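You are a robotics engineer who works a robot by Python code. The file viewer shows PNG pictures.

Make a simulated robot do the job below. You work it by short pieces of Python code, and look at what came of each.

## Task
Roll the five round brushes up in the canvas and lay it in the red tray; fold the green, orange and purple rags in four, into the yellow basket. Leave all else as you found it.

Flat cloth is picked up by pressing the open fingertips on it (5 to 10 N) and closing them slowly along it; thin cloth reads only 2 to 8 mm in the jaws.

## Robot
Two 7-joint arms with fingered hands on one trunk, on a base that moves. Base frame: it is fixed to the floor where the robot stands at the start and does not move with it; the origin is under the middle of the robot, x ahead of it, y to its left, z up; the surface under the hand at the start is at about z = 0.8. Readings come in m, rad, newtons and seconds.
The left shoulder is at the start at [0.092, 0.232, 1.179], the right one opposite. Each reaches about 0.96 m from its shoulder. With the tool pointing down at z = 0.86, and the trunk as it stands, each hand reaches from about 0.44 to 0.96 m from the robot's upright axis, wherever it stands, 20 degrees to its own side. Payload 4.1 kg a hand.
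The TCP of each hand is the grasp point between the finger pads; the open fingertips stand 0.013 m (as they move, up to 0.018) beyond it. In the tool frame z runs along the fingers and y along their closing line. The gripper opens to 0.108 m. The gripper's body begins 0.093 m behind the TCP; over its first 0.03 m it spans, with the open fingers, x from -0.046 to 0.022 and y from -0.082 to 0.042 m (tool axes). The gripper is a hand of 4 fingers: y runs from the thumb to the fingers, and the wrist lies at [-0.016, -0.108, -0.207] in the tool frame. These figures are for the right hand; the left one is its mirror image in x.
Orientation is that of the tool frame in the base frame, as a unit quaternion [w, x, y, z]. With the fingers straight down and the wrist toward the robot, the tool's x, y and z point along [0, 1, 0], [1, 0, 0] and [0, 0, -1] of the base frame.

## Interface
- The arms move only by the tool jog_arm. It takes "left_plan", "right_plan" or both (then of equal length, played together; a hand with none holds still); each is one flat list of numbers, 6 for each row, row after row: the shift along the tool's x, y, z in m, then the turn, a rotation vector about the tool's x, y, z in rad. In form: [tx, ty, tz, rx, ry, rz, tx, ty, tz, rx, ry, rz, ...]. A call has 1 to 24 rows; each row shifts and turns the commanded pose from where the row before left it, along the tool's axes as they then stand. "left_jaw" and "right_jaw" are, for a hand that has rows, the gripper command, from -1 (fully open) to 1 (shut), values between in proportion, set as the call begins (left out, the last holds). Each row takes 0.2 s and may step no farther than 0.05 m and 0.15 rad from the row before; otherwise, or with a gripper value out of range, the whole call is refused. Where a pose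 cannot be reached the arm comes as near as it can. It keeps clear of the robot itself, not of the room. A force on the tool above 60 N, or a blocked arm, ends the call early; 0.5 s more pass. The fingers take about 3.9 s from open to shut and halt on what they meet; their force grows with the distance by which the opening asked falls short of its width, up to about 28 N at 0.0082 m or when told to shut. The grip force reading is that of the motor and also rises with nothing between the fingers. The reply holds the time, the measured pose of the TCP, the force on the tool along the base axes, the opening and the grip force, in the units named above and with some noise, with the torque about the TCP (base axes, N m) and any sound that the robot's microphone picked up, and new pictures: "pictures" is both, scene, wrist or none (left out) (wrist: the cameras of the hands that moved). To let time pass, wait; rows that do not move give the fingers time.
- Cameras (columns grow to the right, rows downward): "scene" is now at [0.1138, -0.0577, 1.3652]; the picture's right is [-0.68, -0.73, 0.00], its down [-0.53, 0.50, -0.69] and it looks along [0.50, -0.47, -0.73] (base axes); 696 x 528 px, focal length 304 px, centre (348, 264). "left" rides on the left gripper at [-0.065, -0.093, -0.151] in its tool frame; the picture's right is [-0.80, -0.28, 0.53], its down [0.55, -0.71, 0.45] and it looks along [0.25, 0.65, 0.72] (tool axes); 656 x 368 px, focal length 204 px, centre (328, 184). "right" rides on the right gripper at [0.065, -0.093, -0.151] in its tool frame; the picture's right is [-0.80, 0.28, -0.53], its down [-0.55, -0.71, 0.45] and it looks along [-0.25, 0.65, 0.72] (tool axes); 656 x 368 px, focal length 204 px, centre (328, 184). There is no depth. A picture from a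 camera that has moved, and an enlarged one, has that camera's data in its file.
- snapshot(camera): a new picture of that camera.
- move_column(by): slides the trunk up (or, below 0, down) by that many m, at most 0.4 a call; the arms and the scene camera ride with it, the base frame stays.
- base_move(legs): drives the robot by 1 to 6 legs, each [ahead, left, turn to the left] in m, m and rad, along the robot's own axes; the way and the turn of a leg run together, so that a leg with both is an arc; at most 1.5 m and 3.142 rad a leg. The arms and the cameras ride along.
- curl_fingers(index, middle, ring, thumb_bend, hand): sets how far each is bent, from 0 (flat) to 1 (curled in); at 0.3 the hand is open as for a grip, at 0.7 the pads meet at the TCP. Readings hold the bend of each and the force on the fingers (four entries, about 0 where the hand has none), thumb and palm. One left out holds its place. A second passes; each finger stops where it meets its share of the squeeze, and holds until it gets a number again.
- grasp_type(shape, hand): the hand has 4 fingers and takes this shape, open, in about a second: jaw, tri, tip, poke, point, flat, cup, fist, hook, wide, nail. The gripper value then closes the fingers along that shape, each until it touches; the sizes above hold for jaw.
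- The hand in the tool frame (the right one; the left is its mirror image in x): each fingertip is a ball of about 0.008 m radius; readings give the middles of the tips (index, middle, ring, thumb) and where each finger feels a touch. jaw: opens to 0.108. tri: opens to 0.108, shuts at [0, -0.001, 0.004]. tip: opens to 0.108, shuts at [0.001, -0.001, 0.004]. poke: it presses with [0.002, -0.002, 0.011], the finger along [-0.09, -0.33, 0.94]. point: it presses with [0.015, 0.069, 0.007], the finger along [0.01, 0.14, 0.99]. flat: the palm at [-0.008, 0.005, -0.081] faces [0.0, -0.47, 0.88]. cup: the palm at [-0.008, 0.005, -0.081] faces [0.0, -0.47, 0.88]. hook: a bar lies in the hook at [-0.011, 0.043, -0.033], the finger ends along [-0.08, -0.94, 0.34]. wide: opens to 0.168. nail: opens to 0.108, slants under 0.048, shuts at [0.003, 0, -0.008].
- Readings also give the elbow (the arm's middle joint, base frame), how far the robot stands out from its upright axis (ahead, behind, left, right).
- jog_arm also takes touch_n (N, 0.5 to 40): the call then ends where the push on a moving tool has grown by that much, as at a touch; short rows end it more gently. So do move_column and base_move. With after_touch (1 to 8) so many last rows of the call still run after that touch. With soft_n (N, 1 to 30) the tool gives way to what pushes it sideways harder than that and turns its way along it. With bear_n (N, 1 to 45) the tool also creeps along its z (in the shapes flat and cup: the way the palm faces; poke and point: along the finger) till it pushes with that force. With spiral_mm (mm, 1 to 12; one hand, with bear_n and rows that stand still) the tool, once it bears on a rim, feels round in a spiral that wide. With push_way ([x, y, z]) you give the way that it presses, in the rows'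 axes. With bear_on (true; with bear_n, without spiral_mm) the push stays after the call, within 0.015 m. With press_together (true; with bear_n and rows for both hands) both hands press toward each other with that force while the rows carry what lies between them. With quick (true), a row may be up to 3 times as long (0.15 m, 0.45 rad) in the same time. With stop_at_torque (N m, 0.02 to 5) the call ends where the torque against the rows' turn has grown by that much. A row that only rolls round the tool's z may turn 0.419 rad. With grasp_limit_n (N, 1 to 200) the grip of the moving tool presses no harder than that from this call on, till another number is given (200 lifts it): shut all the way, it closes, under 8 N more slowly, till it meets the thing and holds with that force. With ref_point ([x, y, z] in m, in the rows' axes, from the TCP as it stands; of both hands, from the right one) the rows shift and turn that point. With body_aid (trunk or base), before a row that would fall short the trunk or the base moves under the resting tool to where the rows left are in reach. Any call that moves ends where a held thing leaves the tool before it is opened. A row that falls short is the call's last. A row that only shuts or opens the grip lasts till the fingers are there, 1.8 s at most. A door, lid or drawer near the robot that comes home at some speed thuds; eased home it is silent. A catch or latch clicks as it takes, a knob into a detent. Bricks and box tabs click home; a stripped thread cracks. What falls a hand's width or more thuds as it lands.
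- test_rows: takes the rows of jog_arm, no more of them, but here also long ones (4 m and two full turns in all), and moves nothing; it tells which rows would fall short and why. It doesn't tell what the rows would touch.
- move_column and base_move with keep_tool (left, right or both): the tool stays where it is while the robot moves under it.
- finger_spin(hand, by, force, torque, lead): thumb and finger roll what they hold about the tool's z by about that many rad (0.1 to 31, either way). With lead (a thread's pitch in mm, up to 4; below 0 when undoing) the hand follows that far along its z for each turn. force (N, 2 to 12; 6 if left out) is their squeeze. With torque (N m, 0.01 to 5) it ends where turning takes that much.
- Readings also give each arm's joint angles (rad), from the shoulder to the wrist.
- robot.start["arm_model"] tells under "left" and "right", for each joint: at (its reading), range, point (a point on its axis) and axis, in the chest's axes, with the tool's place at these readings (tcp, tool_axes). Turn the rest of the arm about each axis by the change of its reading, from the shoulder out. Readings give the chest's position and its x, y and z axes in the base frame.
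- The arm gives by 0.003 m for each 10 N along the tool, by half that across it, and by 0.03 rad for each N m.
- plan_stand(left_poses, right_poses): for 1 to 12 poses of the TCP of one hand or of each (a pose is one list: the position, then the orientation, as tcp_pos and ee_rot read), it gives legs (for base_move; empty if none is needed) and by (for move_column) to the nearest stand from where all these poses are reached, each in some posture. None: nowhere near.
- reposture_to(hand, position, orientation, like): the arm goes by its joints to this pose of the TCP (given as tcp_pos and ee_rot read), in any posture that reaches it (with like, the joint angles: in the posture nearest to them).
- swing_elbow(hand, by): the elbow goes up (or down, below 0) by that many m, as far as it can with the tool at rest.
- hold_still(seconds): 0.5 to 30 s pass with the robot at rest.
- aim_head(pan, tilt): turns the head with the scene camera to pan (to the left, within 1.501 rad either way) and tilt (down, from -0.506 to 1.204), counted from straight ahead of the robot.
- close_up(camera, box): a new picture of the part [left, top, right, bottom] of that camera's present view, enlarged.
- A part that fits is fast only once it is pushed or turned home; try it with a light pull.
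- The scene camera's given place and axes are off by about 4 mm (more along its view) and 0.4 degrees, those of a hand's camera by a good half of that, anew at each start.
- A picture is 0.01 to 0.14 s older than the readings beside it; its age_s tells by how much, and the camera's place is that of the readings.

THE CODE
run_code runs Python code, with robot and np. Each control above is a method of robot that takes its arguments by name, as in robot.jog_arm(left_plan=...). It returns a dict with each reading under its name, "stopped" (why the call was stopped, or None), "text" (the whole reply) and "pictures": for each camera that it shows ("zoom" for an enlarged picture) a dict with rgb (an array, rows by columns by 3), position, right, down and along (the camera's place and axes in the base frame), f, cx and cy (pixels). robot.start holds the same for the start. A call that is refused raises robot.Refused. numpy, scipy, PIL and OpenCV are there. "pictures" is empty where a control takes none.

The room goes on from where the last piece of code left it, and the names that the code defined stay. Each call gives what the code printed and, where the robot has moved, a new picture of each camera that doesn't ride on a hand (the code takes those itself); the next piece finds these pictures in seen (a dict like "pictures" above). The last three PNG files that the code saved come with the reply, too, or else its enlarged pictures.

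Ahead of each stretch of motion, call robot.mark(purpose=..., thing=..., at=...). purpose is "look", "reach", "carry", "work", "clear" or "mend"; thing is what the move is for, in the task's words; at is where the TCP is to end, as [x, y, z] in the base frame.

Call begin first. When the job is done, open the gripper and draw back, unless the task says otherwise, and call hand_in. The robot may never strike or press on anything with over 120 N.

Request:
begin()

```text
The code runs in /workdir/runs/start0.
clock: 0.0
left_tcp_pos: [0.6758, -0.0507, 1.0125]
left_ee_rot: [-0.001, 0.707, 0.707, -0.001]
left_contact_force: [0.0, 0.0, 0.0]
left_torque: [0.0, 0.0, 0.0]
left_grip_width: 0.1076
left_gripper_force: 0.0
left_shape: jaw
left_bend: [0.3, 0.3, 0.3, 0.3]
left_finger forces: [0.0, 0.0, 0.0, 0.0, 0.0, 0.1]
left_fingertips: [[-0.009, 0.0613, 0.0047], [0.0101, 0.0608, 0.003], [0.0277, 0.0621, 0.0005], [0.0071, -0.0616, 0.0024]]
left_joint angles: [1.714, 0.569, -1.363, 1.422, -1.97, 1.333, -1.864]
left_elbow: [0.464, 0.283, 1.258]
right_tcp_pos: [0.4347, -0.4543, 1.039]
right_ee_rot: [-0.001, 0.707, 0.707, 0.0]
right_contact_force: [0.0, 0.0, 0.0]
right_torque: [0.0, 0.0, 0.0]
right_grip_width: 0.1079
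right_gripper_force: 0.1
right_shape: jaw
right_bend: [0.3, 0.3, 0.3, 0.3]
right_finger forces: [0.1, 0.1, 0.1, 0.0, 0.1, 0.0]
right_fingertips: [[0.0099, 0.0618, 0.0043], [-0.0105, 0.0616, 0.0042], [-0.0282, 0.0622, -0.0003], [-0.0069, -0.0617, 0.0018]]
right_joint angles: [0.204, 2.492, -0.778, 2.206, -0.604, 0.173, 2.82]
right_elbow: [0.055, -0.488, 1.448]
trunk travel left (down, up): [-0.662, 0.278]
robot x, y, heading: [-0.0011, 0.0011, 0.002]
stands out: [0.76, 0.29, 0.35, 0.59]
chest position: [0.004, -0.002, 1.1553]
chest axes: [[1.0, 0.0, -0.0035], [0.0, 1.0, 0.0017], [0.0035, -0.0017, 1.0]]
head pan, tilt: [-0.754, 0.812]
at 0 s; pictures: scene
```

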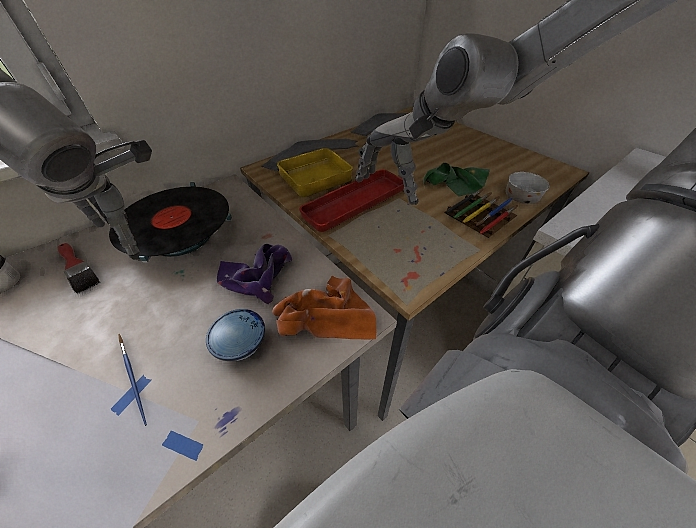

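```python
from PIL import Image
print(robot.start.keys())
for k,v in robot.start['pictures'].items():
    print(k,{a:b for a,b in v.items() if a!='rgb'})
print(robot.start['arm_model'])
def save(p,name,scale=1):
    im=Image.fromarray(p['rgb'])
    if scale!=1: im=im.resize((int(im.width*scale),int(im.height*scale)),Image.LANCZOS)
    im.save(name)
r=robot.close_up(camera='scene',box=[400,140,570,270])
z1=r['pictures']['zoom']; print({a:b for a,b in z1.items() if a!='rgb'}, z1['rgb'].shape)
save(z1,'z1.png')
r=robot.close_up(camera='scene',box=[250,100,510,320])
z2=r['pictures']['zoom']; save(z2,'z2.png')
r=robot.close_up(camera='scene',box=[190,215,400,375])
z3=r['pictures']['zoom']; save(z3,'z3.png')
```

```text
dict_keys(['stopped', 'text', 'clock', 'left_tcp_pos', 'left_ee_rot', 'left_contact_force', 'left_torque', 'left_grip_width', 'left_gripper_force', 'left_shape', 'left_bend', 'left_finger forces', 'left_fingertips', 'left_joint angles', 'left_elbow', 'right_tcp_pos', 'right_ee_rot', 'right_contact_force', 'right_torque', 'right_grip_width', 'right_gripper_force', 'right_shape', 'right_bend', 'right_finger forces', 'right_fingertips', 'right_joint angles', 'right_elbow', 'trunk travel left (down, up)', 'robot x, y, heading', 'stands out', 'chest position', 'chest axes', 'head pan, tilt', 'pictures', 'arm_model'])
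scene {'position': array([ 0.1138, -0.0577,  1.3652]), 'right': array([-0.6843, -0.7292,  0.0011]), 'down': array([-0.5312,  0.4974, -0.6859]), 'along': array([ 0.4996, -0.4699, -0.7277]), 'f': 304.2, 'cx': 348.0, 'cy': 264.0, 'age_s': 0.022}
right {'position': array([ 0.3413, -0.3895,  1.1904]), 'right': array([ 0.2845, -0.7996,  0.5289]), 'down': array([-0.707 , -0.5475, -0.4475]), 'along': array([ 0.6474, -0.2467, -0.7211]), 'f': 204.2, 'cx': 328.0, 'cy': 184.0, 'age_s': 0.025}
left {'position': array([ 0.5825, -0.115 ,  1.1635]), 'right': array([-0.285 , -0.7964, -0.5334]), 'down': array([-0.7061,  0.5508, -0.445 ]), 'along': array([ 0.6482,  0.2498, -0.7193]), 'f': 204.2, 'cx': 328.0, 'cy': 184.0, 'age_s': 0.041}
{'left': {'at': [1.71444, 0.5681, -1.36293, 1.42314, -1.9703, 1.33396, -1.86331], 'range': [[-1.15192, 2.96706], [-0.40143, 2.56563], [-2.56563, 2.56563], [0.03491, 2.51327], [-2.86234, 2.86234], [-2.00713, 2.00713], [-3.00197, 3.00197]], 'point': [[0.066, 0.1676, 0.0002], [0.0874, 0.2339, 0.024], [0.197, 0.2584, 0.0484], [0.4597, 0.2847, 0.1041], [0.527, 0.1975, 0.1095], [0.5593, -0.0304, 0.0685], [0.5926, -0.0305, 0.0248]], 'axis': [[0.001, -0.9558, -0.2939], [-0.1464, -0.2909, 0.9455], [-0.9536, -0.2127, -0.2131], [0.1975, 0.0921, -0.976], [-0.3649, 0.9309, 0.014], [0.7613, 0.2897, 0.58], [-0.6066, 0.0023, 0.795]], 'slides': [False, False, False, False, False, False, False], 'tcp': [0.6687, -0.0472, -0.1377], 'tool_axes': [[0.0002, 1.0, -0.0028], [1.0, -0.0002, 0.006], [0.006, -0.0028, -1.0]]}, 'right': {'at': [0.20351, 2.49303, -0.77877, 2.2054, -0.60319, 0.17226, 2.8208], 'range': [[-1.15192, 2.96706], [-0.40143, 2.56563], [-2.56563, 2.56563], [0.03491, 2.51327], [-2.86234, 2.86234], [-2.00713, 2.00713], [-3.00197, 3.00197]], 'point': [[0.066, -0.1637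, 0.0008], [0.0704, -0.2371, 0.0014], [0.0566, -0.3068, 0.0917], [0.0499, -0.4855, 0.2938], [0.1388, -0.5163, 0.2363], [0.3182, -0.4667, 0.0949], [0.3515, -0.4667, 0.0511]], 'axis': [[-0.001, -0.9548, 0.2972], [-0.9787, -0.0601, -0.1964], [-0.1205, -0.6062, 0.7861], [0.5691, 0.6066, 0.5551], [0.7265, -0.0547, -0.685], [0.2502, 0.9495, 0.1895], [0.6061, -0.0009, -0.7954]], 'slides': [False, False, False, False, False, False, False], 'tcp': [0.4275, -0.4507, -0.1115], 'tool_axes': [[-0.0007, 1.0, -0.0017], [1.0, 0.0007, 0.0053], [0.0053, -0.0017, -1.0]]}}
{'position': array([ 0.1138, -0.0577,  1.3652]), 'right': array([-0.6843, -0.7292,  0.0011]), 'down': array([-0.5312,  0.4974, -0.6859]), 'along': array([ 0.4996, -0.4699, -0.7277]), 'f': 1235.7, 'cx': -208.4, 'cy': 503.6, 'age_s': 0.022} (528, 696, 3)
at 0 s; pictures: z1.png, z2.png, z3.png
```

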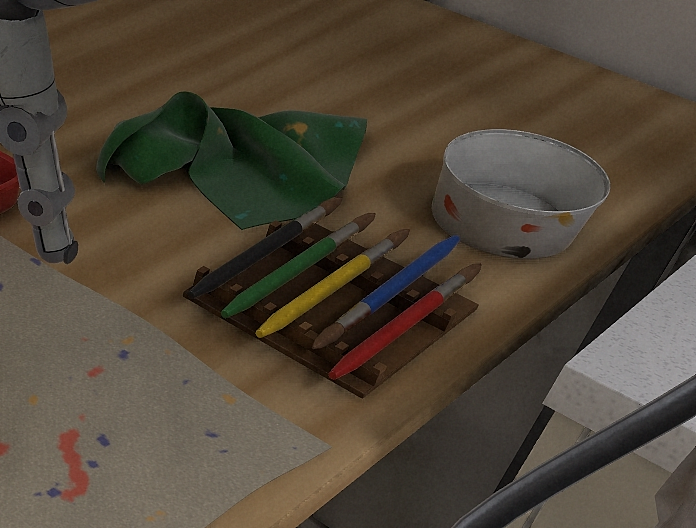

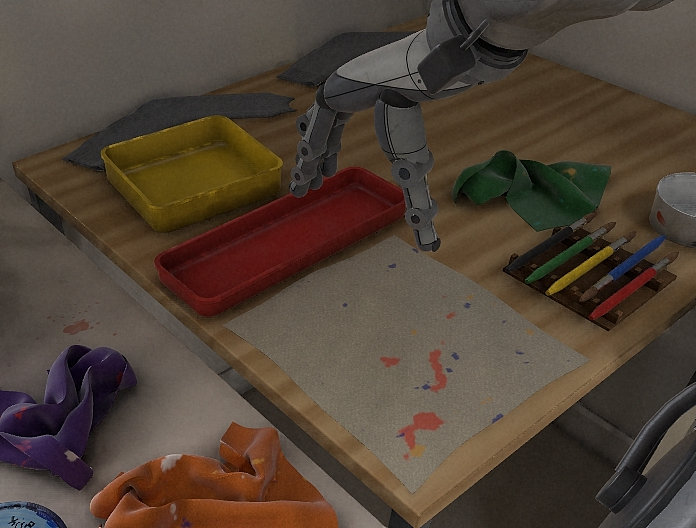

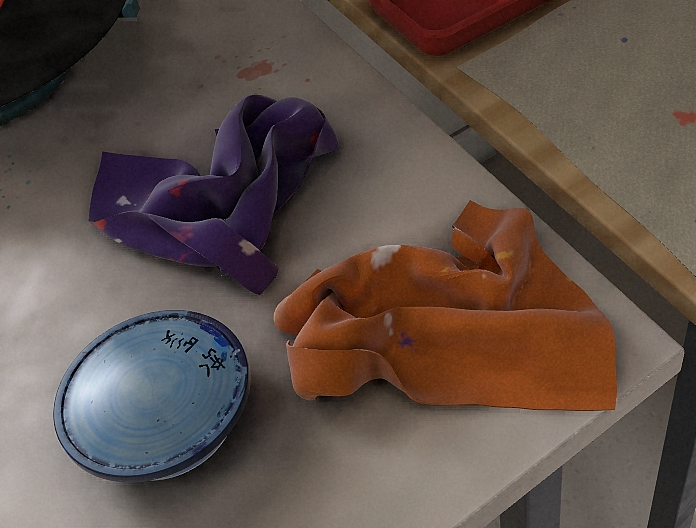

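```python
P0={k:robot.snapshot(camera=k)['pictures'][k] for k in ['scene','left','right']}
save(P0['left'],'l.png',2); save(P0['right'],'r.png',2); save(P0['scene'],'s.png',2)
```

```text
at 0 s; pictures: l.png, r.png, s.png
```

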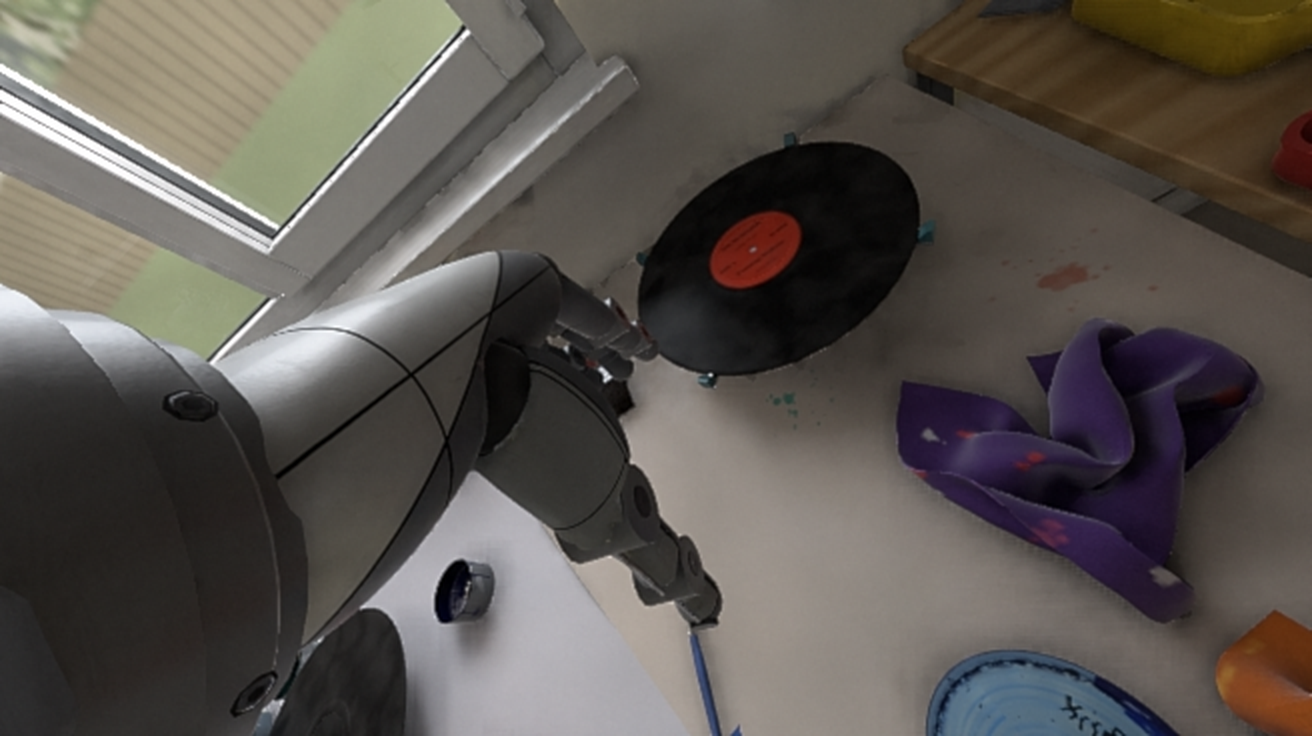

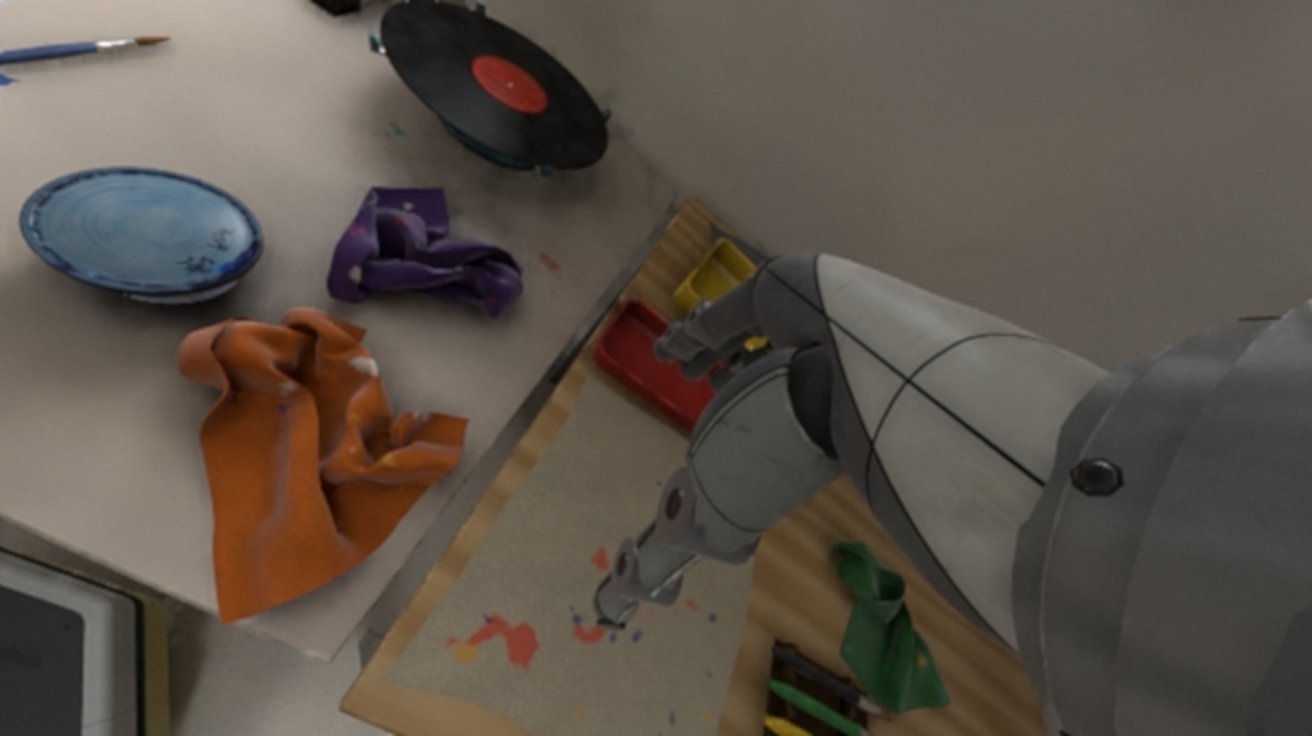

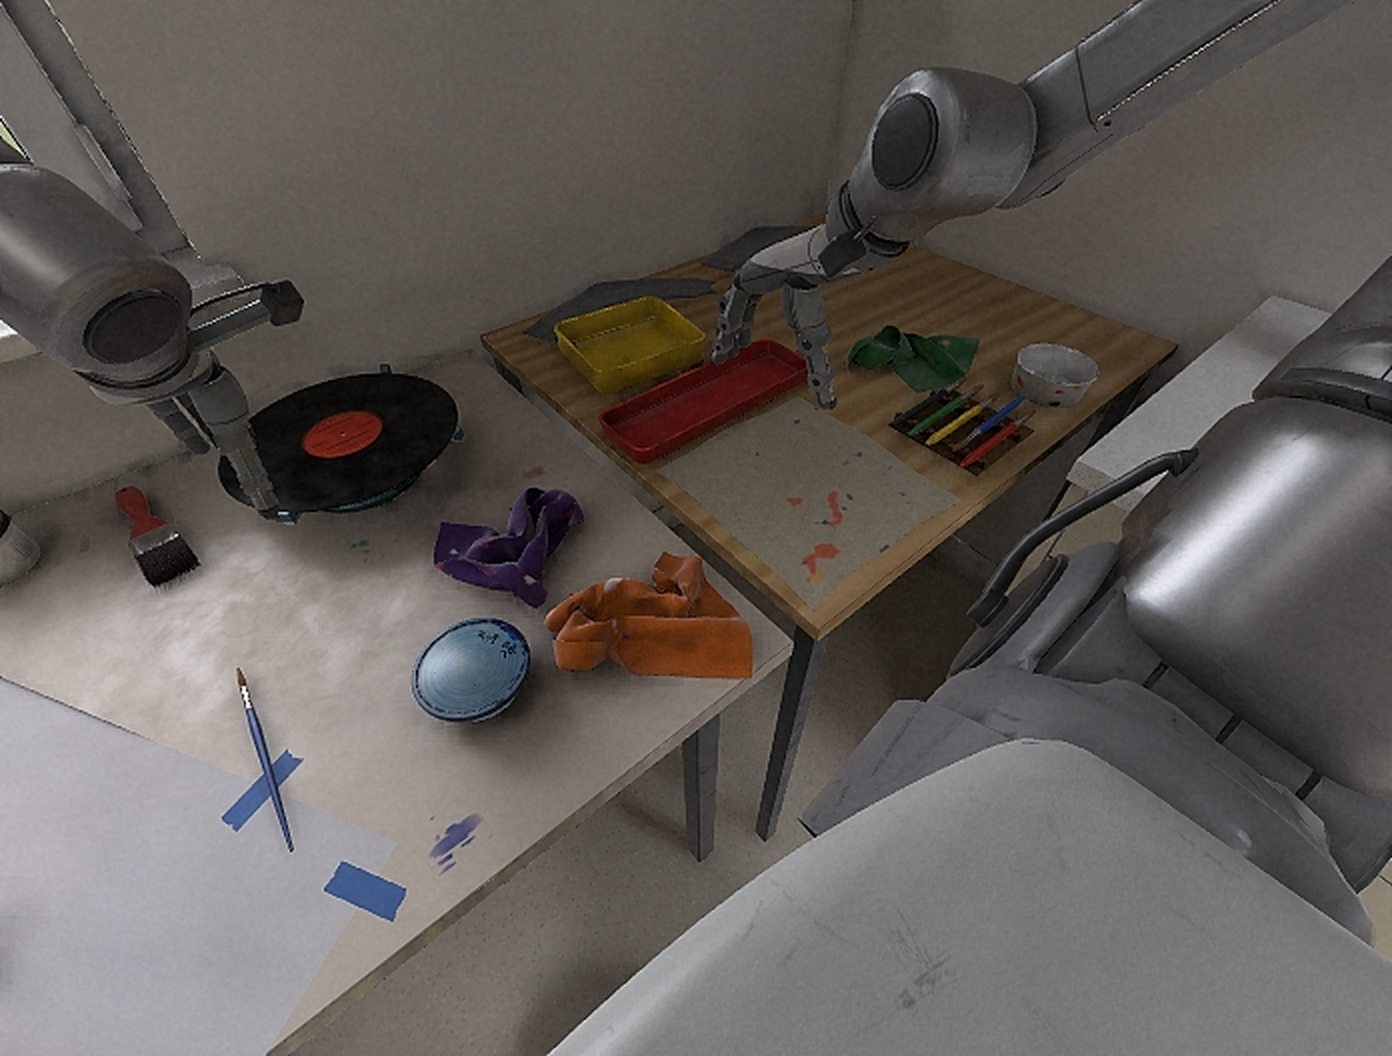

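```python
import cv2
from scipy.spatial.transform import Rotation as Rot
np.set_printoptions(precision=4,suppress=True,linewidth=160)
def ray(p,u,v):
    d=np.array(p['along'])+np.array(p['right'])*(u-p['cx'])/p['f']+np.array(p['down'])*(v-p['cy'])/p['f']
    return np.array(p['position']),d/np.linalg.norm(d)
def onz(p,u,v,z):
    o,d=ray(p,u,v); return o+d*(z-o[2])/d[2]
def tri(*obs):
    A=np.zeros((3,3));b=np.zeros(3);R=[]
    for p,u,v in obs:
        o,d=ray(p,u,v);M=np.eye(3)-np.outer(d,d);A+=M;b+=M@o;R.append((o,M))
    x=np.linalg.solve(A,b)
    return x,[round(float(np.linalg.norm(M@(x-o))),4) for o,M in R]
def proj(p,X):
    d=np.array(X)-p['position'];z=d@p['along']
    return np.stack([p['cx']+p['f']*(d@p['right'])/z,p['cy']+p['f']*(d@p['down'])/z],-1)
S,L,R_=P0['scene'],P0['left'],P0['right']
print('wood near', tri((S,819/2,628/2),(R_,341/2,706/2)))
print('gray near', tri((S,795/2,641/2),(R_,330/2,659/2)))
print('wood far', tri((S,482/2,335/2),(R_,693/2,198/2),(L,905/2,50/2)))
print('orange c', tri((S,751/2,677/2),(R_,222/2,622/2)))
print('canvas nl', tri((S,812/2,607/2),(R_,384/2,680/2)))
print('canvas fl', tri((S,649/2,470/2),(R_,584/2,376/2)))
print('spot', tri((S,533/2,472/2),(R_,549/2,262/2),(L,1063/2,276/2)))
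print('record c', tri((S,343/2,434/2),(R_,510/2,85/2),(L,753/2,250/2)))
print('purple c', tri((S,441/2,521/2),(R_,443/2,188/2),(L,903/2,381/2)))
print('brush tip', tri((S,239/2,668/2),(R_,170/2,38/2)))
def ortho(p,z,x0,x1,y0,y1,res=0.001,name=None,grid=0.05,gain=1.0):
    # picture: up = +x, left = +y
    xs=np.arange(x1,x0,-res); ys=np.arange(y1,y0,-res)
    X,Y=np.meshgrid(xs,ys,indexing='ij')
    uv=proj(p,np.stack([X,Y,np.full_like(X,z)],-1)).astype(np.float32)
    im=cv2.remap(p['rgb'],uv[...,0]-0.5,uv[...,1]-0.5,cv2.INTER_CUBIC)
    im=np.clip(im.astype(float)*gain,0,255).astype(np.uint8)
    im=np.ascontiguousarray(im)
    if grid:
        ov=im.copy()
        for x in np.arange(np.ceil(x0/grid)*grid,x1,grid):
            r=int(round((x1-x)/res)); cv2.line(ov,(0,r),(im.shape[1],r),(255,255,255),1)
        for y in np.arange(np.ceil(y0/grid)*grid,y1,grid):
            c=int(round((y1-y)/res)); cv2.line(ov,(c,0),(c,im.shape[0]),(255,255,255),1)
        im=cv2.addWeighted(ov,0.25,im,0.75,0)
        for x in np.arange(np.ceil(x0/grid)*grid,x1,grid):
            r=int(round((x1-x)/res)); cv2.putText(im,'%.2f'%x,(2,r-2),cv2.FONT_HERSHEY_SIMPLEX,0.4,(0,255,255),1)
        for y in np.arange(np.ceil(y0/grid)*grid,y1,grid):
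            c=int(round((y1-y)/res)); cv2.putText(im,'%.2f'%y,(c+2,12),cv2.FONT_HERSHEY_SIMPLEX,0.4,(0,255,255),1)
    if name: Image.fromarray(im).save(name)
    return im
ortho(S,0.8,0.1,1.3,-1.5,0.3,res=0.0013,name='o.png',grid=0.1,gain=1.4);
```

```text
wood near (array([ 0.2986, -0.4126,  0.8054]), [0.0029, 0.0029])
gray near (array([ 0.3142, -0.3918,  0.7848]), [0.0047, 0.0047])
wood far (array([ 1.1162, -0.4637,  0.8007]), [0.0036, 0.0012, 0.0025])
orange c (array([ 0.3146, -0.3233,  0.7876]), [0.0028, 0.0028])
canvas nl (array([ 0.3182, -0.4257,  0.8118]), [0.0013, 0.0013])
canvas fl (array([ 0.6132, -0.4423,  0.8122]), [0.0032, 0.0032])
spot (array([ 0.7522, -0.3342,  0.7867]), [0.0027, 0.0017, 0.0017])
record c (array([ 0.9157, -0.1577,  0.8571]), [0.002, 0.0006, 0.0015])
purple c (array([ 0.7373, -0.1895,  0.7998]), [0.002, 0.001, 0.0014])
brush tip (array([0.6897, 0.0664, 0.7957]), [0.0022, 0.0022])
at 0 s; pictures: o.png
```

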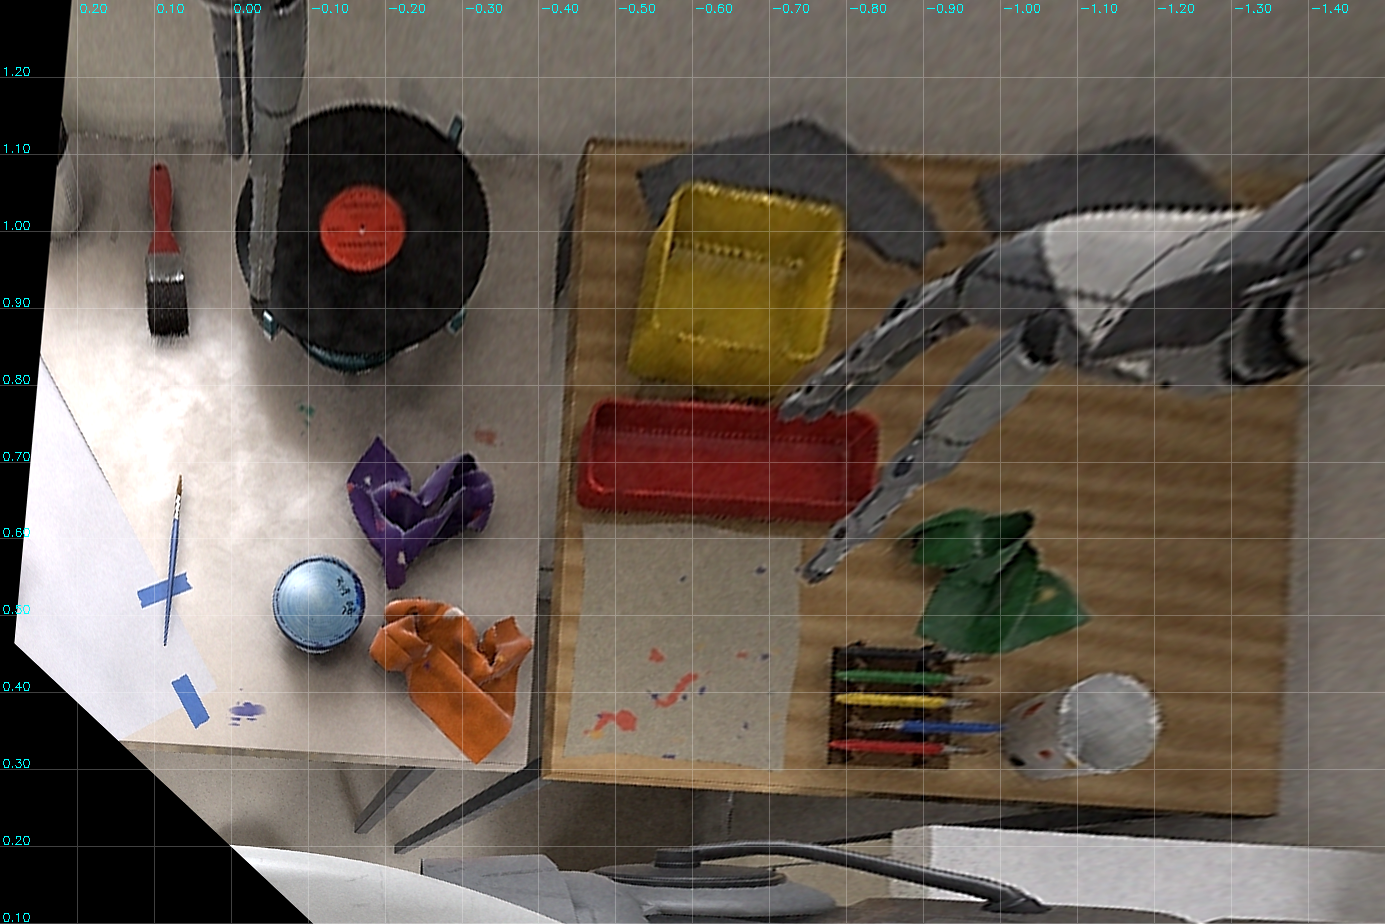

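```python
robot.mark(purpose='look',thing='floor beside the wooden table',at=[0.4347,-0.4543,1.039])
r=robot.aim_head(pan=-1.5,tilt=0.75)
S1=r['pictures']['scene']; print(r['text']); save(S1,'s.png',2)
```

```text
clock: 1.5
left_tcp_pos: [0.6755, -0.0503, 1.0125]
left_ee_rot: [-0.001, 0.707, 0.707, 0.0]
left_contact_force: [-0.4, -0.2, -0.1]
left_torque: [0.03, -0.04, 0.14]
left_grip_width: 0.1076
left_gripper_force: 0.0
left_shape: jaw
left_bend: [0.3, 0.3, 0.3, 0.3]
left_finger forces: [0.1, 0.0, 0.0, 0.0, 0.0, 0.1]
left_fingertips: [[-0.009, 0.0613, 0.0047], [0.0101, 0.0608, 0.003], [0.0277, 0.0621, 0.0005], [0.0071, -0.0616, 0.0024]]
left_joint angles: [1.714, 0.569, -1.363, 1.424, -1.969, 1.335, -1.864]
left_elbow: [0.464, 0.283, 1.258]
right_tcp_pos: [0.4346, -0.4539, 1.0387]
right_ee_rot: [-0.002, 0.707, 0.707, 0.0]
right_contact_force: [-0.1, 0.3, 0.0]
right_torque: [-0.02, -0.03, -0.03]
right_grip_width: 0.1079
right_gripper_force: 0.0
right_shape: jaw
right_bend: [0.3, 0.3, 0.3, 0.3]
right_finger forces: [0.0, 0.1, 0.0, 0.0, 0.0, 0.1]
right_fingertips: [[0.0099, 0.0618, 0.0043], [-0.0105, 0.0616, 0.0042], [-0.0282, 0.0622, -0.0003], [-0.0069, -0.0617, 0.0018]]
right_joint angles: [0.202, 2.492, -0.778, 2.206, -0.602, 0.173, 2.82]
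right_elbow: [0.055, -0.488, 1.448]
trunk travel left (down, up): [-0.662, 0.278]
robot x, y, heading: [-0.0011, 0.0011, 0.002]
stands out: [0.76, 0.29, 0.35, 0.59]
chest position: [0.004, -0.002, 1.1553]
chest axes: [[1.0, 0.0, -0.0034], [0.0, 1.0, 0.0017], [0.0034, -0.0017, 1.0]]
head pan, tilt: [-1.499, 0.75]
at 2 s; pictures: scene, s.png
```

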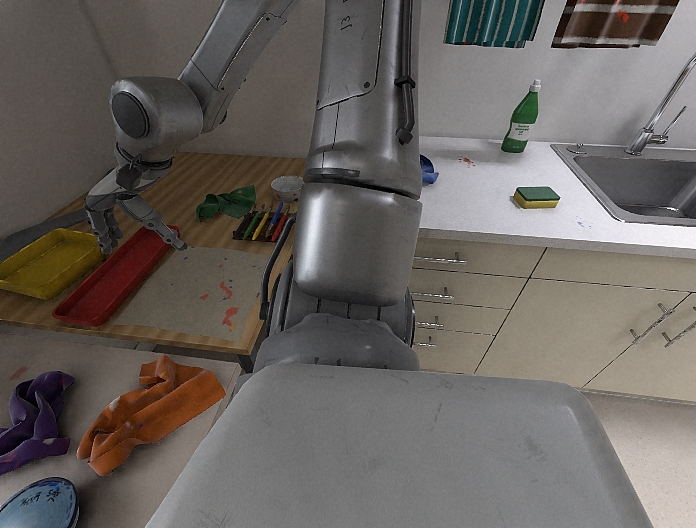

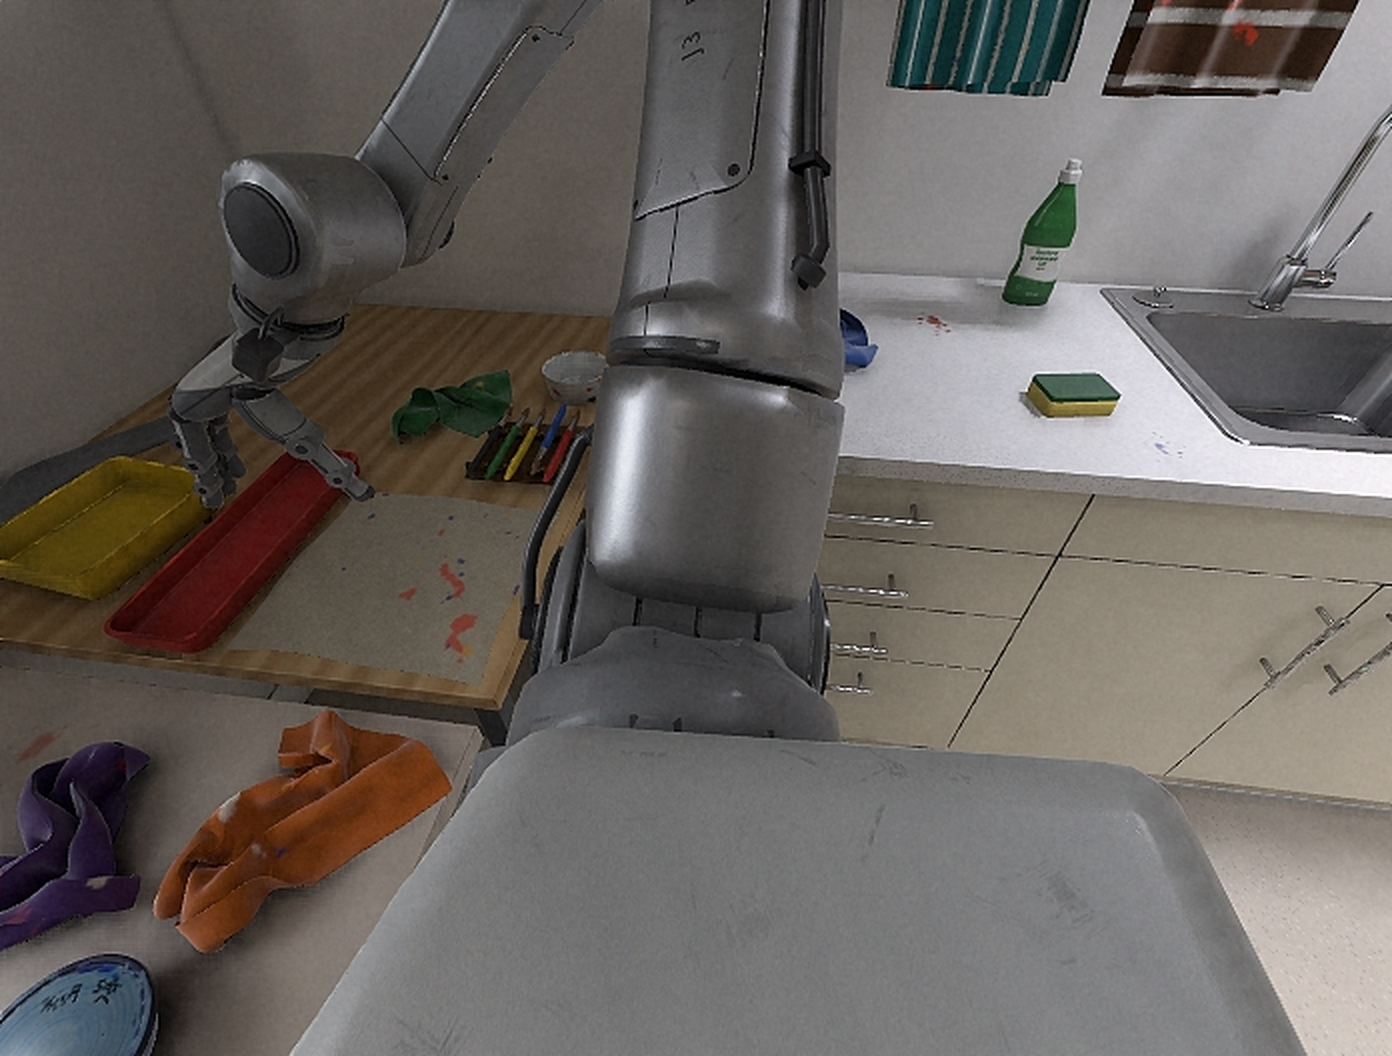

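```python
for z in [0.85,0.88,0.9,0.92]:
    print(z,'front top edge',onz(S1,840/2,457/2,z),onz(S1,1390/2,499/2,z),'back',onz(S1,850/2,272/2,z),'S corner',onz(S,1076/2,462/2,z),onz(S,1271/2,297/2,z))
print('floor line',onz(S1,1165/2,785/2,0),onz(S1,1390/2,810/2,0))
print('door bottom',onz(S1,1165/2,775/2,0.1),onz(S1,1390/2,800/2,0.1))
print('wood back', onz(S1,360/2,305/2,.807),onz(S1,610/2,318/2,.807), onz(S,1175/2,343/2,.807))
print(tri((S,812/2,607/2),(R_,384/2,680/2),(S1,481/2,681/2)))
print(tri((S,751/2,677/2),(R_,222/2,622/2),(S1,452/2,792/2)))
qd=[0,0.7071,0.7071,0]
for poses in [dict(right_poses=[[0.35,-0.68,0.82]+qd,[0.7,-0.68,0.85]+qd,[0.33,-0.86,0.83]+qd],left_poses=[[0.35,-0.48,0.82]+qd,[0.7,-0.48,0.85]+qd])]:
    print(robot.plan_stand(**poses)['text'])
```

```text
0.85 front top edge [-0.0957 -0.8046  0.85  ] [-0.8149 -0.7663  0.85  ] back [-0.1893 -1.519   0.85  ] S corner [ 0.2163 -0.8308  0.85  ] [ 0.1741 -1.5472  0.85  ]
0.88 front top edge [-0.0867 -0.7632  0.88  ] [-0.7644 -0.7271  0.88  ] back [-0.1749 -1.4364  0.88  ] S corner [ 0.2103 -0.7858  0.88  ] [ 0.1706 -1.4605  0.88  ]
0.9 front top edge [-0.0807 -0.7356  0.9   ] [-0.7307 -0.701   0.9   ] back [-0.1653 -1.3813  0.9   ] S corner [ 0.2063 -0.7558  0.9   ] [ 0.1682 -1.4026  0.9   ]
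0.92 front top edge [-0.0747 -0.708   0.92  ] [-0.6971 -0.6748  0.92  ] back [-0.1557 -1.3263  0.92  ] S corner [ 0.2024 -0.7258  0.92  ] [ 0.1659 -1.3448  0.92  ]
floor line [-0.9647 -0.7732  0.    ] [-1.4351 -0.7519  0.    ]
door bottom [-0.9005 -0.7454  0.1   ] [-1.3415 -0.7248  0.1   ]
wood back [ 0.8977 -1.3522  0.807 ] [ 0.3338 -1.3301  0.807 ] [ 0.2456 -1.345   0.807 ]
(array([ 0.3167, -0.4277,  0.809 ]), [0.0015, 0.0035, 0.0043])
(array([ 0.3139, -0.3233,  0.7842]), [0.0028, 0.0035, 0.0024])
legs: [[0.0, -0.375, 0.0], [0.0, 0.0, -0.262]]
by: 0.0
at 2 s; pictures: scene
```

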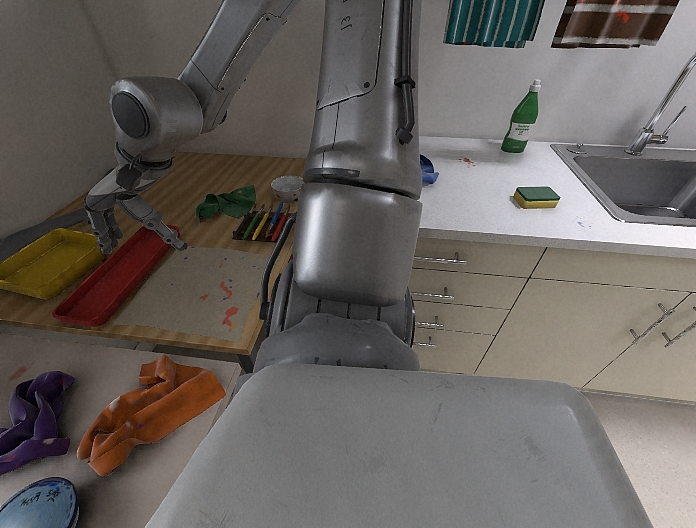

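```python
from scipy.optimize import least_squares
AM=robot.start['arm_model']
def fk(h,q):
    m=AM[h];Rm=np.eye(3);t=np.zeros(3);pts=[]
    for i in range(7):
        a=np.array(m['axis'][i]);a/=np.linalg.norm(a);p=np.array(m['point'][i])
        pts.append(Rm@p+t)
        Ri=Rot.from_rotvec(a*(q[i]-m['at'][i])).as_matrix()
        t=t+Rm@(p-Ri@p);Rm=Rm@Ri
    return Rm@np.array(m['tcp'])+t, Rm@np.array(m['tool_axes']).T, np.array(pts)
st=robot.start
for h in ['left','right']:
    p,Rm,pts=fk(h,st[h+'_joint angles'])
    C=np.array(st['chest axes']).T
    print(h,C@p+st['chest position'],st[h+'_tcp_pos']);print(C@Rm);print(pts@C.T+st['chest position'])
def q2R(q): return Rot.from_quat([q[1],q[2],q[3],q[0]]).as_matrix()
def R2q(Rm):
    q=Rot.from_matrix(Rm).as_quat();return [float(q[3]),float(q[0]),float(q[1]),float(q[2])]
RD=np.array([[0,1,0],[1,0,0],[0,0,-1.]])
def Rz(a): return Rot.from_rotvec([0,0,a]).as_matrix()
def ori(yaw=0,pitch=0,roll=0):
    # yaw deg about world z (thumb->fingers direction), pitch deg >0: fingers point forward (away from wrist side), roll about closing line
    return Rz(np.radians(yaw))@Rot.from_rotvec([0,-np.radians(pitch),0]).as_matrix()@Rot.from_rotvec([np.radians(roll),0,0]).as_matrix()@RD
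def ik(h,P,Rm,base,zc=1.1553,q0=None,n=6):
    B=Rz(base[2]);Pc=B.T@(np.array(P)-np.array([base[0],base[1],zc]))-np.array([0.005,-0.003,0]);Rc=B.T@Rm
    rg=np.array(AM[h]['range']);mid=rg.mean(1);half=(rg[:,1]-rg[:,0])/2
    def f(q):
        p,R1,_=fk(h,q)
        return np.r_[(p-Pc)*100,Rot.from_matrix(R1.T@Rc).as_rotvec()*20,0.3*((q-mid)/half)**3]
    out=[]
    rng=np.random.default_rng(0)
    for k in range(n):
        s=np.clip(q0,rg[:,0]+1e-3,rg[:,1]-1e-3) if (q0 is not None and k==0) else mid+half*rng.uniform(-.7,.7,7)
        o=least_squares(f,s,bounds=(rg[:,0],rg[:,1]),max_nfev=60)
        e=np.linalg.norm(o.fun[:6]);el=B@fk(h,o.x)[2][3]+np.array([base[0],base[1],zc])
        out.append((round(o.cost,4),round(e,3),o.x.round(2),el.round(2)))
    out.sort(key=lambda a:a[0]);return out
base=(-0.13,-0.38,-0.2)
for h,P,o in [('right',[0.33,-0.85,0.83],ori(-3)),('right',[0.33,-0.67,0.82],ori(-3)),('left',[0.33,-0.47,0.82],ori(-3)),('left',[0.7,-0.55,0.85],ori(-3)),('right',[0.88,-0.62,0.85],ori(-3,20)),('right',[0.5,-1.0,0.82],ori(-30))]:
    print(h,P);
    for s in ik(h,P,o,base)[:3]: print('   ',s)
```

```text
left [ 0.6728 -0.0484  1.0152] [0.6758, -0.0507, 1.0125]
[[-0.0008  1.      0.0024]
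 [ 1.      0.0008 -0.0018]
 [-0.0018  0.0024 -1.    ]]
[[ 0.07    0.1656  1.1556]
 [ 0.0915  0.2319  1.1794]
 [ 0.2012  0.2564  1.2034]
 [ 0.464   0.2829  1.2582]
 [ 0.5315  0.1958  1.2632]
 [ 0.5642 -0.0319  1.2218]
 [ 0.5973 -0.032   1.178 ]]
right [ 0.4311 -0.4518  1.0414] [0.4347, -0.4543, 1.039]
[[-0.0033  1.      0.0016]
 [ 1.      0.0033  0.0004]
 [ 0.0004  0.0016 -1.    ]]
[[ 0.07   -0.1657  1.1556]
 [ 0.0744 -0.2391  1.1561]
 [ 0.0609 -0.3091  1.2462]
 [ 0.0549 -0.4883  1.4479]
 [ 0.1437 -0.5188  1.39  ]
 [ 0.3226 -0.4685  1.2482]
 [ 0.3557 -0.4684  1.2042]]
right [0.33, -0.85, 0.83]
    (np.float64(0.0102), np.float64(0.002), array([ 0.49,  1.46, -0.95,  2.23,  0.61, -0.85,  1.09]), array([-0.08, -1.01,  1.12]))
    (np.float64(0.0103), np.float64(0.007), array([ 0.66,  1.51, -1.18,  2.23,  0.55, -0.77,  1.21]), array([-0.07, -1.01,  1.15]))
    (np.float64(0.0194), np.float64(0.002), array([ 0.9 ,  1.53, -1.22,  1.95, -2.1 ,  0.67, -2.36]), array([-0.04, -1.01,  1.19]))
right [0.33, -0.67, 0.82]
    (np.float64(0.0297), np.float64(0.006), array([ 1.12,  1.17, -1.34,  2.21, -2.43,  1.14, -1.79]), array([ 0.09, -0.96,  1.14]))
    (np.float64(0.0298), np.float64(0.006), array([ 1.05,  1.17, -1.26,  2.21, -2.43,  1.17, -1.84]), array([ 0.08, -0.97,  1.13]))
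    (np.float64(0.0314), np.float64(0.005), array([ 0.77,  1.12, -1.29,  2.41,  0.36, -1.3 ,  1.45]), array([ 0.04, -0.97,  1.05]))
left [0.33, -0.47, 0.82]
    (np.float64(0.0505), np.float64(0.007), array([ 1.38,  0.54, -1.8 ,  2.34,  0.62, -1.7 ,  2.35]), array([ 0.38, -0.16,  1.12]))
    (np.float64(0.0505), np.float64(0.007), array([ 1.38,  0.54, -1.8 ,  2.34,  0.62, -1.7 ,  2.35]), array([ 0.38, -0.16,  1.12]))
    (np.float64(61.2157), np.float64(11.053), array([-0.09, -0.24,  0.02,  2.29, -2.86,  1.51,  3.  ]), array([-0.03, -0.25,  0.78]))
left [0.7, -0.55, 0.85]
    (np.float64(0.004), np.float64(0.001), array([ 1.35,  0.24, -1.34,  0.88,  0.81, -1.11,  1.25]), array([ 0.36, -0.27,  1.08]))
    (np.float64(0.004), np.float64(0.001), array([ 1.35,  0.24, -1.34,  0.88,  0.81, -1.11,  1.25]), array([ 0.36, -0.27,  1.08]))
    (np.float64(0.0197), np.float64(0.008), array([ 1.53,  0.22, -1.58,  0.46, -1.81,  0.9 , -2.27]), array([ 0.36, -0.3 ,  1.14]))
right [0.88, -0.62, 0.85]
    (np.float64(28.157), np.float64(7.496), array([ 1.43,  0.09, -2.57,  0.29,  1.3 , -0.1 ,  1.56]), array([ 0.28, -0.63,  1.07]))
    (np.float64(28.1613), np.float64(7.497), array([ 1.43,  0.09, -2.56,  0.28,  1.3 , -0.11,  1.56]), array([ 0.28, -0.63,  1.07]))
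    (np.float64(28.1634), np.float64(7.497), array([ 1.43,  0.09, -2.56,  0.29,  1.3 , -0.11,  1.56]), array([ 0.28, -0.63,  1.07]))
right [0.5, -1.0, 0.82]
    (np.float64(0.0013), np.float64(0.001), array([ 1.  ,  1.2 , -1.33,  1.5 ,  0.85, -0.82,  1.2 ]), array([ 0.06, -0.97,  1.12]))
    (np.float64(0.005), np.float64(0.001), array([ 0.6 ,  0.49,  0.06,  1.36,  0.24, -1.38,  0.33]), array([ 0.1 , -0.83,  0.9 ]))
    (np.float64(0.0097), np.float64(0.006), array([ 1.05,  0.  ,  1.13,  1.22, -0.52, -1.26, -0.44]), array([ 0.24, -0.66,  0.98]))
at 2 s; pictures: none, as the robot has not moved
```

```python
for z in [0.1,0.2,0.3,0.4]:
    print(z,onz(R_,168/2,598/2,z),onz(R_,172/2,735/2,z),onz(R_,0,548/2,z),'|',onz(R_,138/2,598/2,z))
r=robot.close_up(camera='right',box=[0,240,200,368]); save(r['pictures']['zoom'],'z.png')
print('handles',[onz(S1,u/2,v/2,z) for u,v,z in [(933,524,0.8),(907,594,.62),(886,651,.44),(872,690,.25)]])
```

```text
0.1 [ 0.2797 -0.1175  0.1   ] [ 0.1387 -0.2593  0.1   ] [0.2666 0.1017 0.1   ] | [ 0.2673 -0.085   0.1   ]
0.2 [ 0.2853 -0.1424  0.2   ] [ 0.1573 -0.2713  0.2   ] [0.2734 0.0566 0.2   ] | [ 0.2741 -0.1129  0.2   ]
0.3 [ 0.291  -0.1674  0.3   ] [ 0.1759 -0.2832  0.3   ] [0.2803 0.0116 0.3   ] | [ 0.2808 -0.1408  0.3   ]
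0.4 [ 0.2966 -0.1923  0.4   ] [ 0.1945 -0.2951  0.4   ] [ 0.2871 -0.0335  0.4   ] | [ 0.2876 -0.1687  0.4   ]
handles [array([-0.2237, -0.7268,  0.8   ]), array([-0.236 , -0.7556,  0.62  ]), array([-0.2436, -0.7733,  0.44  ]), array([-0.2611, -0.8115,  0.25  ])]
at 2 s; pictures: z.png
```

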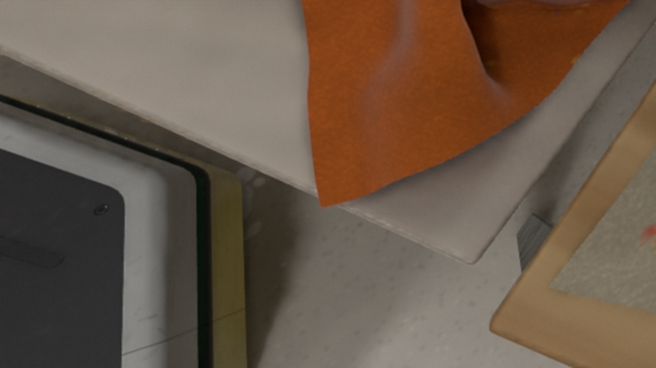

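```python
def leg_to(cur,tgt):
    th=tgt[2]-cur[2];d=Rz(-cur[2])[:2,:2]@(np.array(tgt[:2])-np.array(cur[:2]))
    if abs(th)>1e-4:
        V=np.array([[np.sin(th)/th,-(1-np.cos(th))/th],[(1-np.cos(th))/th,np.sin(th)/th]]);d=np.linalg.solve(V,d)
    return [float(d[0]),float(d[1]),float(th)]
robot.mark(purpose='reach',thing='the five round brushes',at=[0.18,-0.9,1.04])
r=robot.base_move(legs=[leg_to(r0:=[-0.0011,0.0011,0.002],[-0.12,-0.355,-0.26])])
print(r['stopped'],r['robot x, y, heading'])
r=robot.aim_head(pan=-0.26,tilt=0.8)
ST=r;print(r['text'])
S2=r['pictures']['scene']
```

```text
None [-0.1195, -0.3581, -0.266]
clock: 6.3
left_tcp_pos: [0.5178, -0.5837, 1.0125]
left_ee_rot: [-0.001, 0.794, 0.607, 0.0]
left_contact_force: [-1.0, -0.3, 0.1]
left_torque: [0.13, -0.15, 0.39]
left_grip_width: 0.1076
left_gripper_force: 0.1
left_shape: jaw
left_bend: [0.3, 0.3, 0.3, 0.3]
left_finger forces: [0.1, 0.0, 0.1, 0.0, 0.0, 0.1]
left_fingertips: [[-0.009, 0.0613, 0.0047], [0.0101, 0.0608, 0.003], [0.0277, 0.0621, 0.0005], [0.0071, -0.0616, 0.0024]]
left_joint angles: [1.716, 0.567, -1.363, 1.422, -1.969, 1.335, -1.864]
left_elbow: [0.401, -0.207, 1.258]
right_tcp_pos: [0.1796, -0.9098, 1.039]
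right_ee_rot: [-0.002, 0.794, 0.607, 0.001]
right_contact_force: [-0.4, 1.2, -0.3]
right_torque: [0.0, -0.07, -0.23]
right_grip_width: 0.1079
right_gripper_force: 0.0
right_shape: jaw
right_bend: [0.3, 0.3, 0.3, 0.3]
right_finger forces: [0.1, 0.0, 0.0, 0.1, 0.0, 0.1]
right_fingertips: [[0.0099, 0.0618, 0.0043], [-0.0105, 0.0616, 0.0042], [-0.0282, 0.0622, -0.0003], [-0.0069, -0.0617, 0.0018]]
right_joint angles: [0.204, 2.492, -0.78, 2.204, -0.602, 0.175, 2.82]
right_elbow: [-0.196, -0.843, 1.448]
trunk travel left (down, up): [-0.662, 0.278]
robot x, y, heading: [-0.1195, -0.3581, -0.266]
stands out: [0.76, 0.29, 0.35, 0.59]
chest position: [-0.1173, -0.3603, 1.1553]
chest axes: [[0.965, -0.2622, -0.0034], [0.2622, 0.965, 0.0017], [0.0029, -0.0026, 1.0]]
head pan, tilt: [-0.258, 0.801]
at 6 s; pictures: scene
```

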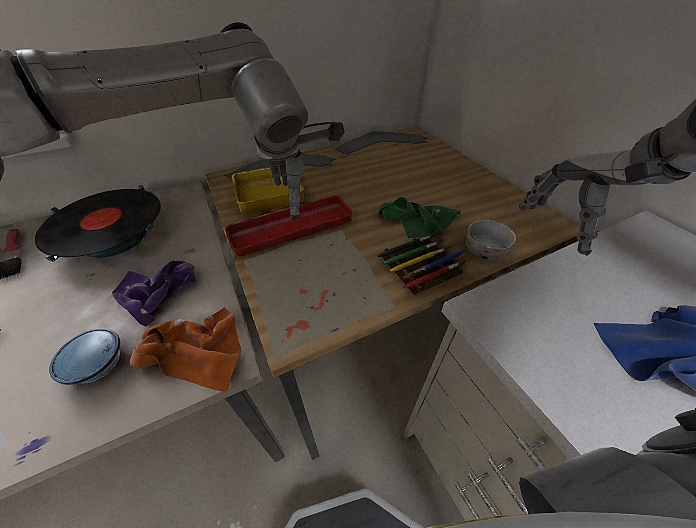

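```python
def zoom(cam,box,name=None,gain=1.0):
    p=robot.close_up(camera=cam,box=[int(b) for b in box])['pictures']['zoom']
    if name: Image.fromarray(np.clip(p['rgb']*float(gain),0,255).astype(np.uint8)).save(name)
    return p
def snap(cam,name=None,scale=2,gain=1.0):
    p=robot.snapshot(camera=cam)['pictures'][cam]
    if name:
        im=Image.fromarray(np.clip(p['rgb']*float(gain),0,255).astype(np.uint8)); im.resize((int(im.width*scale),int(im.height*scale)),Image.LANCZOS).save(name)
    return p
ZB=zoom('scene',[365,222,481,310],'z.png',1.6)
R2=snap('right','r.png',gain=1.3); L2=snap('left','l.png',gain=1.3)
```

```text
at 6 s; pictures: z.png, r.png, l.png
```

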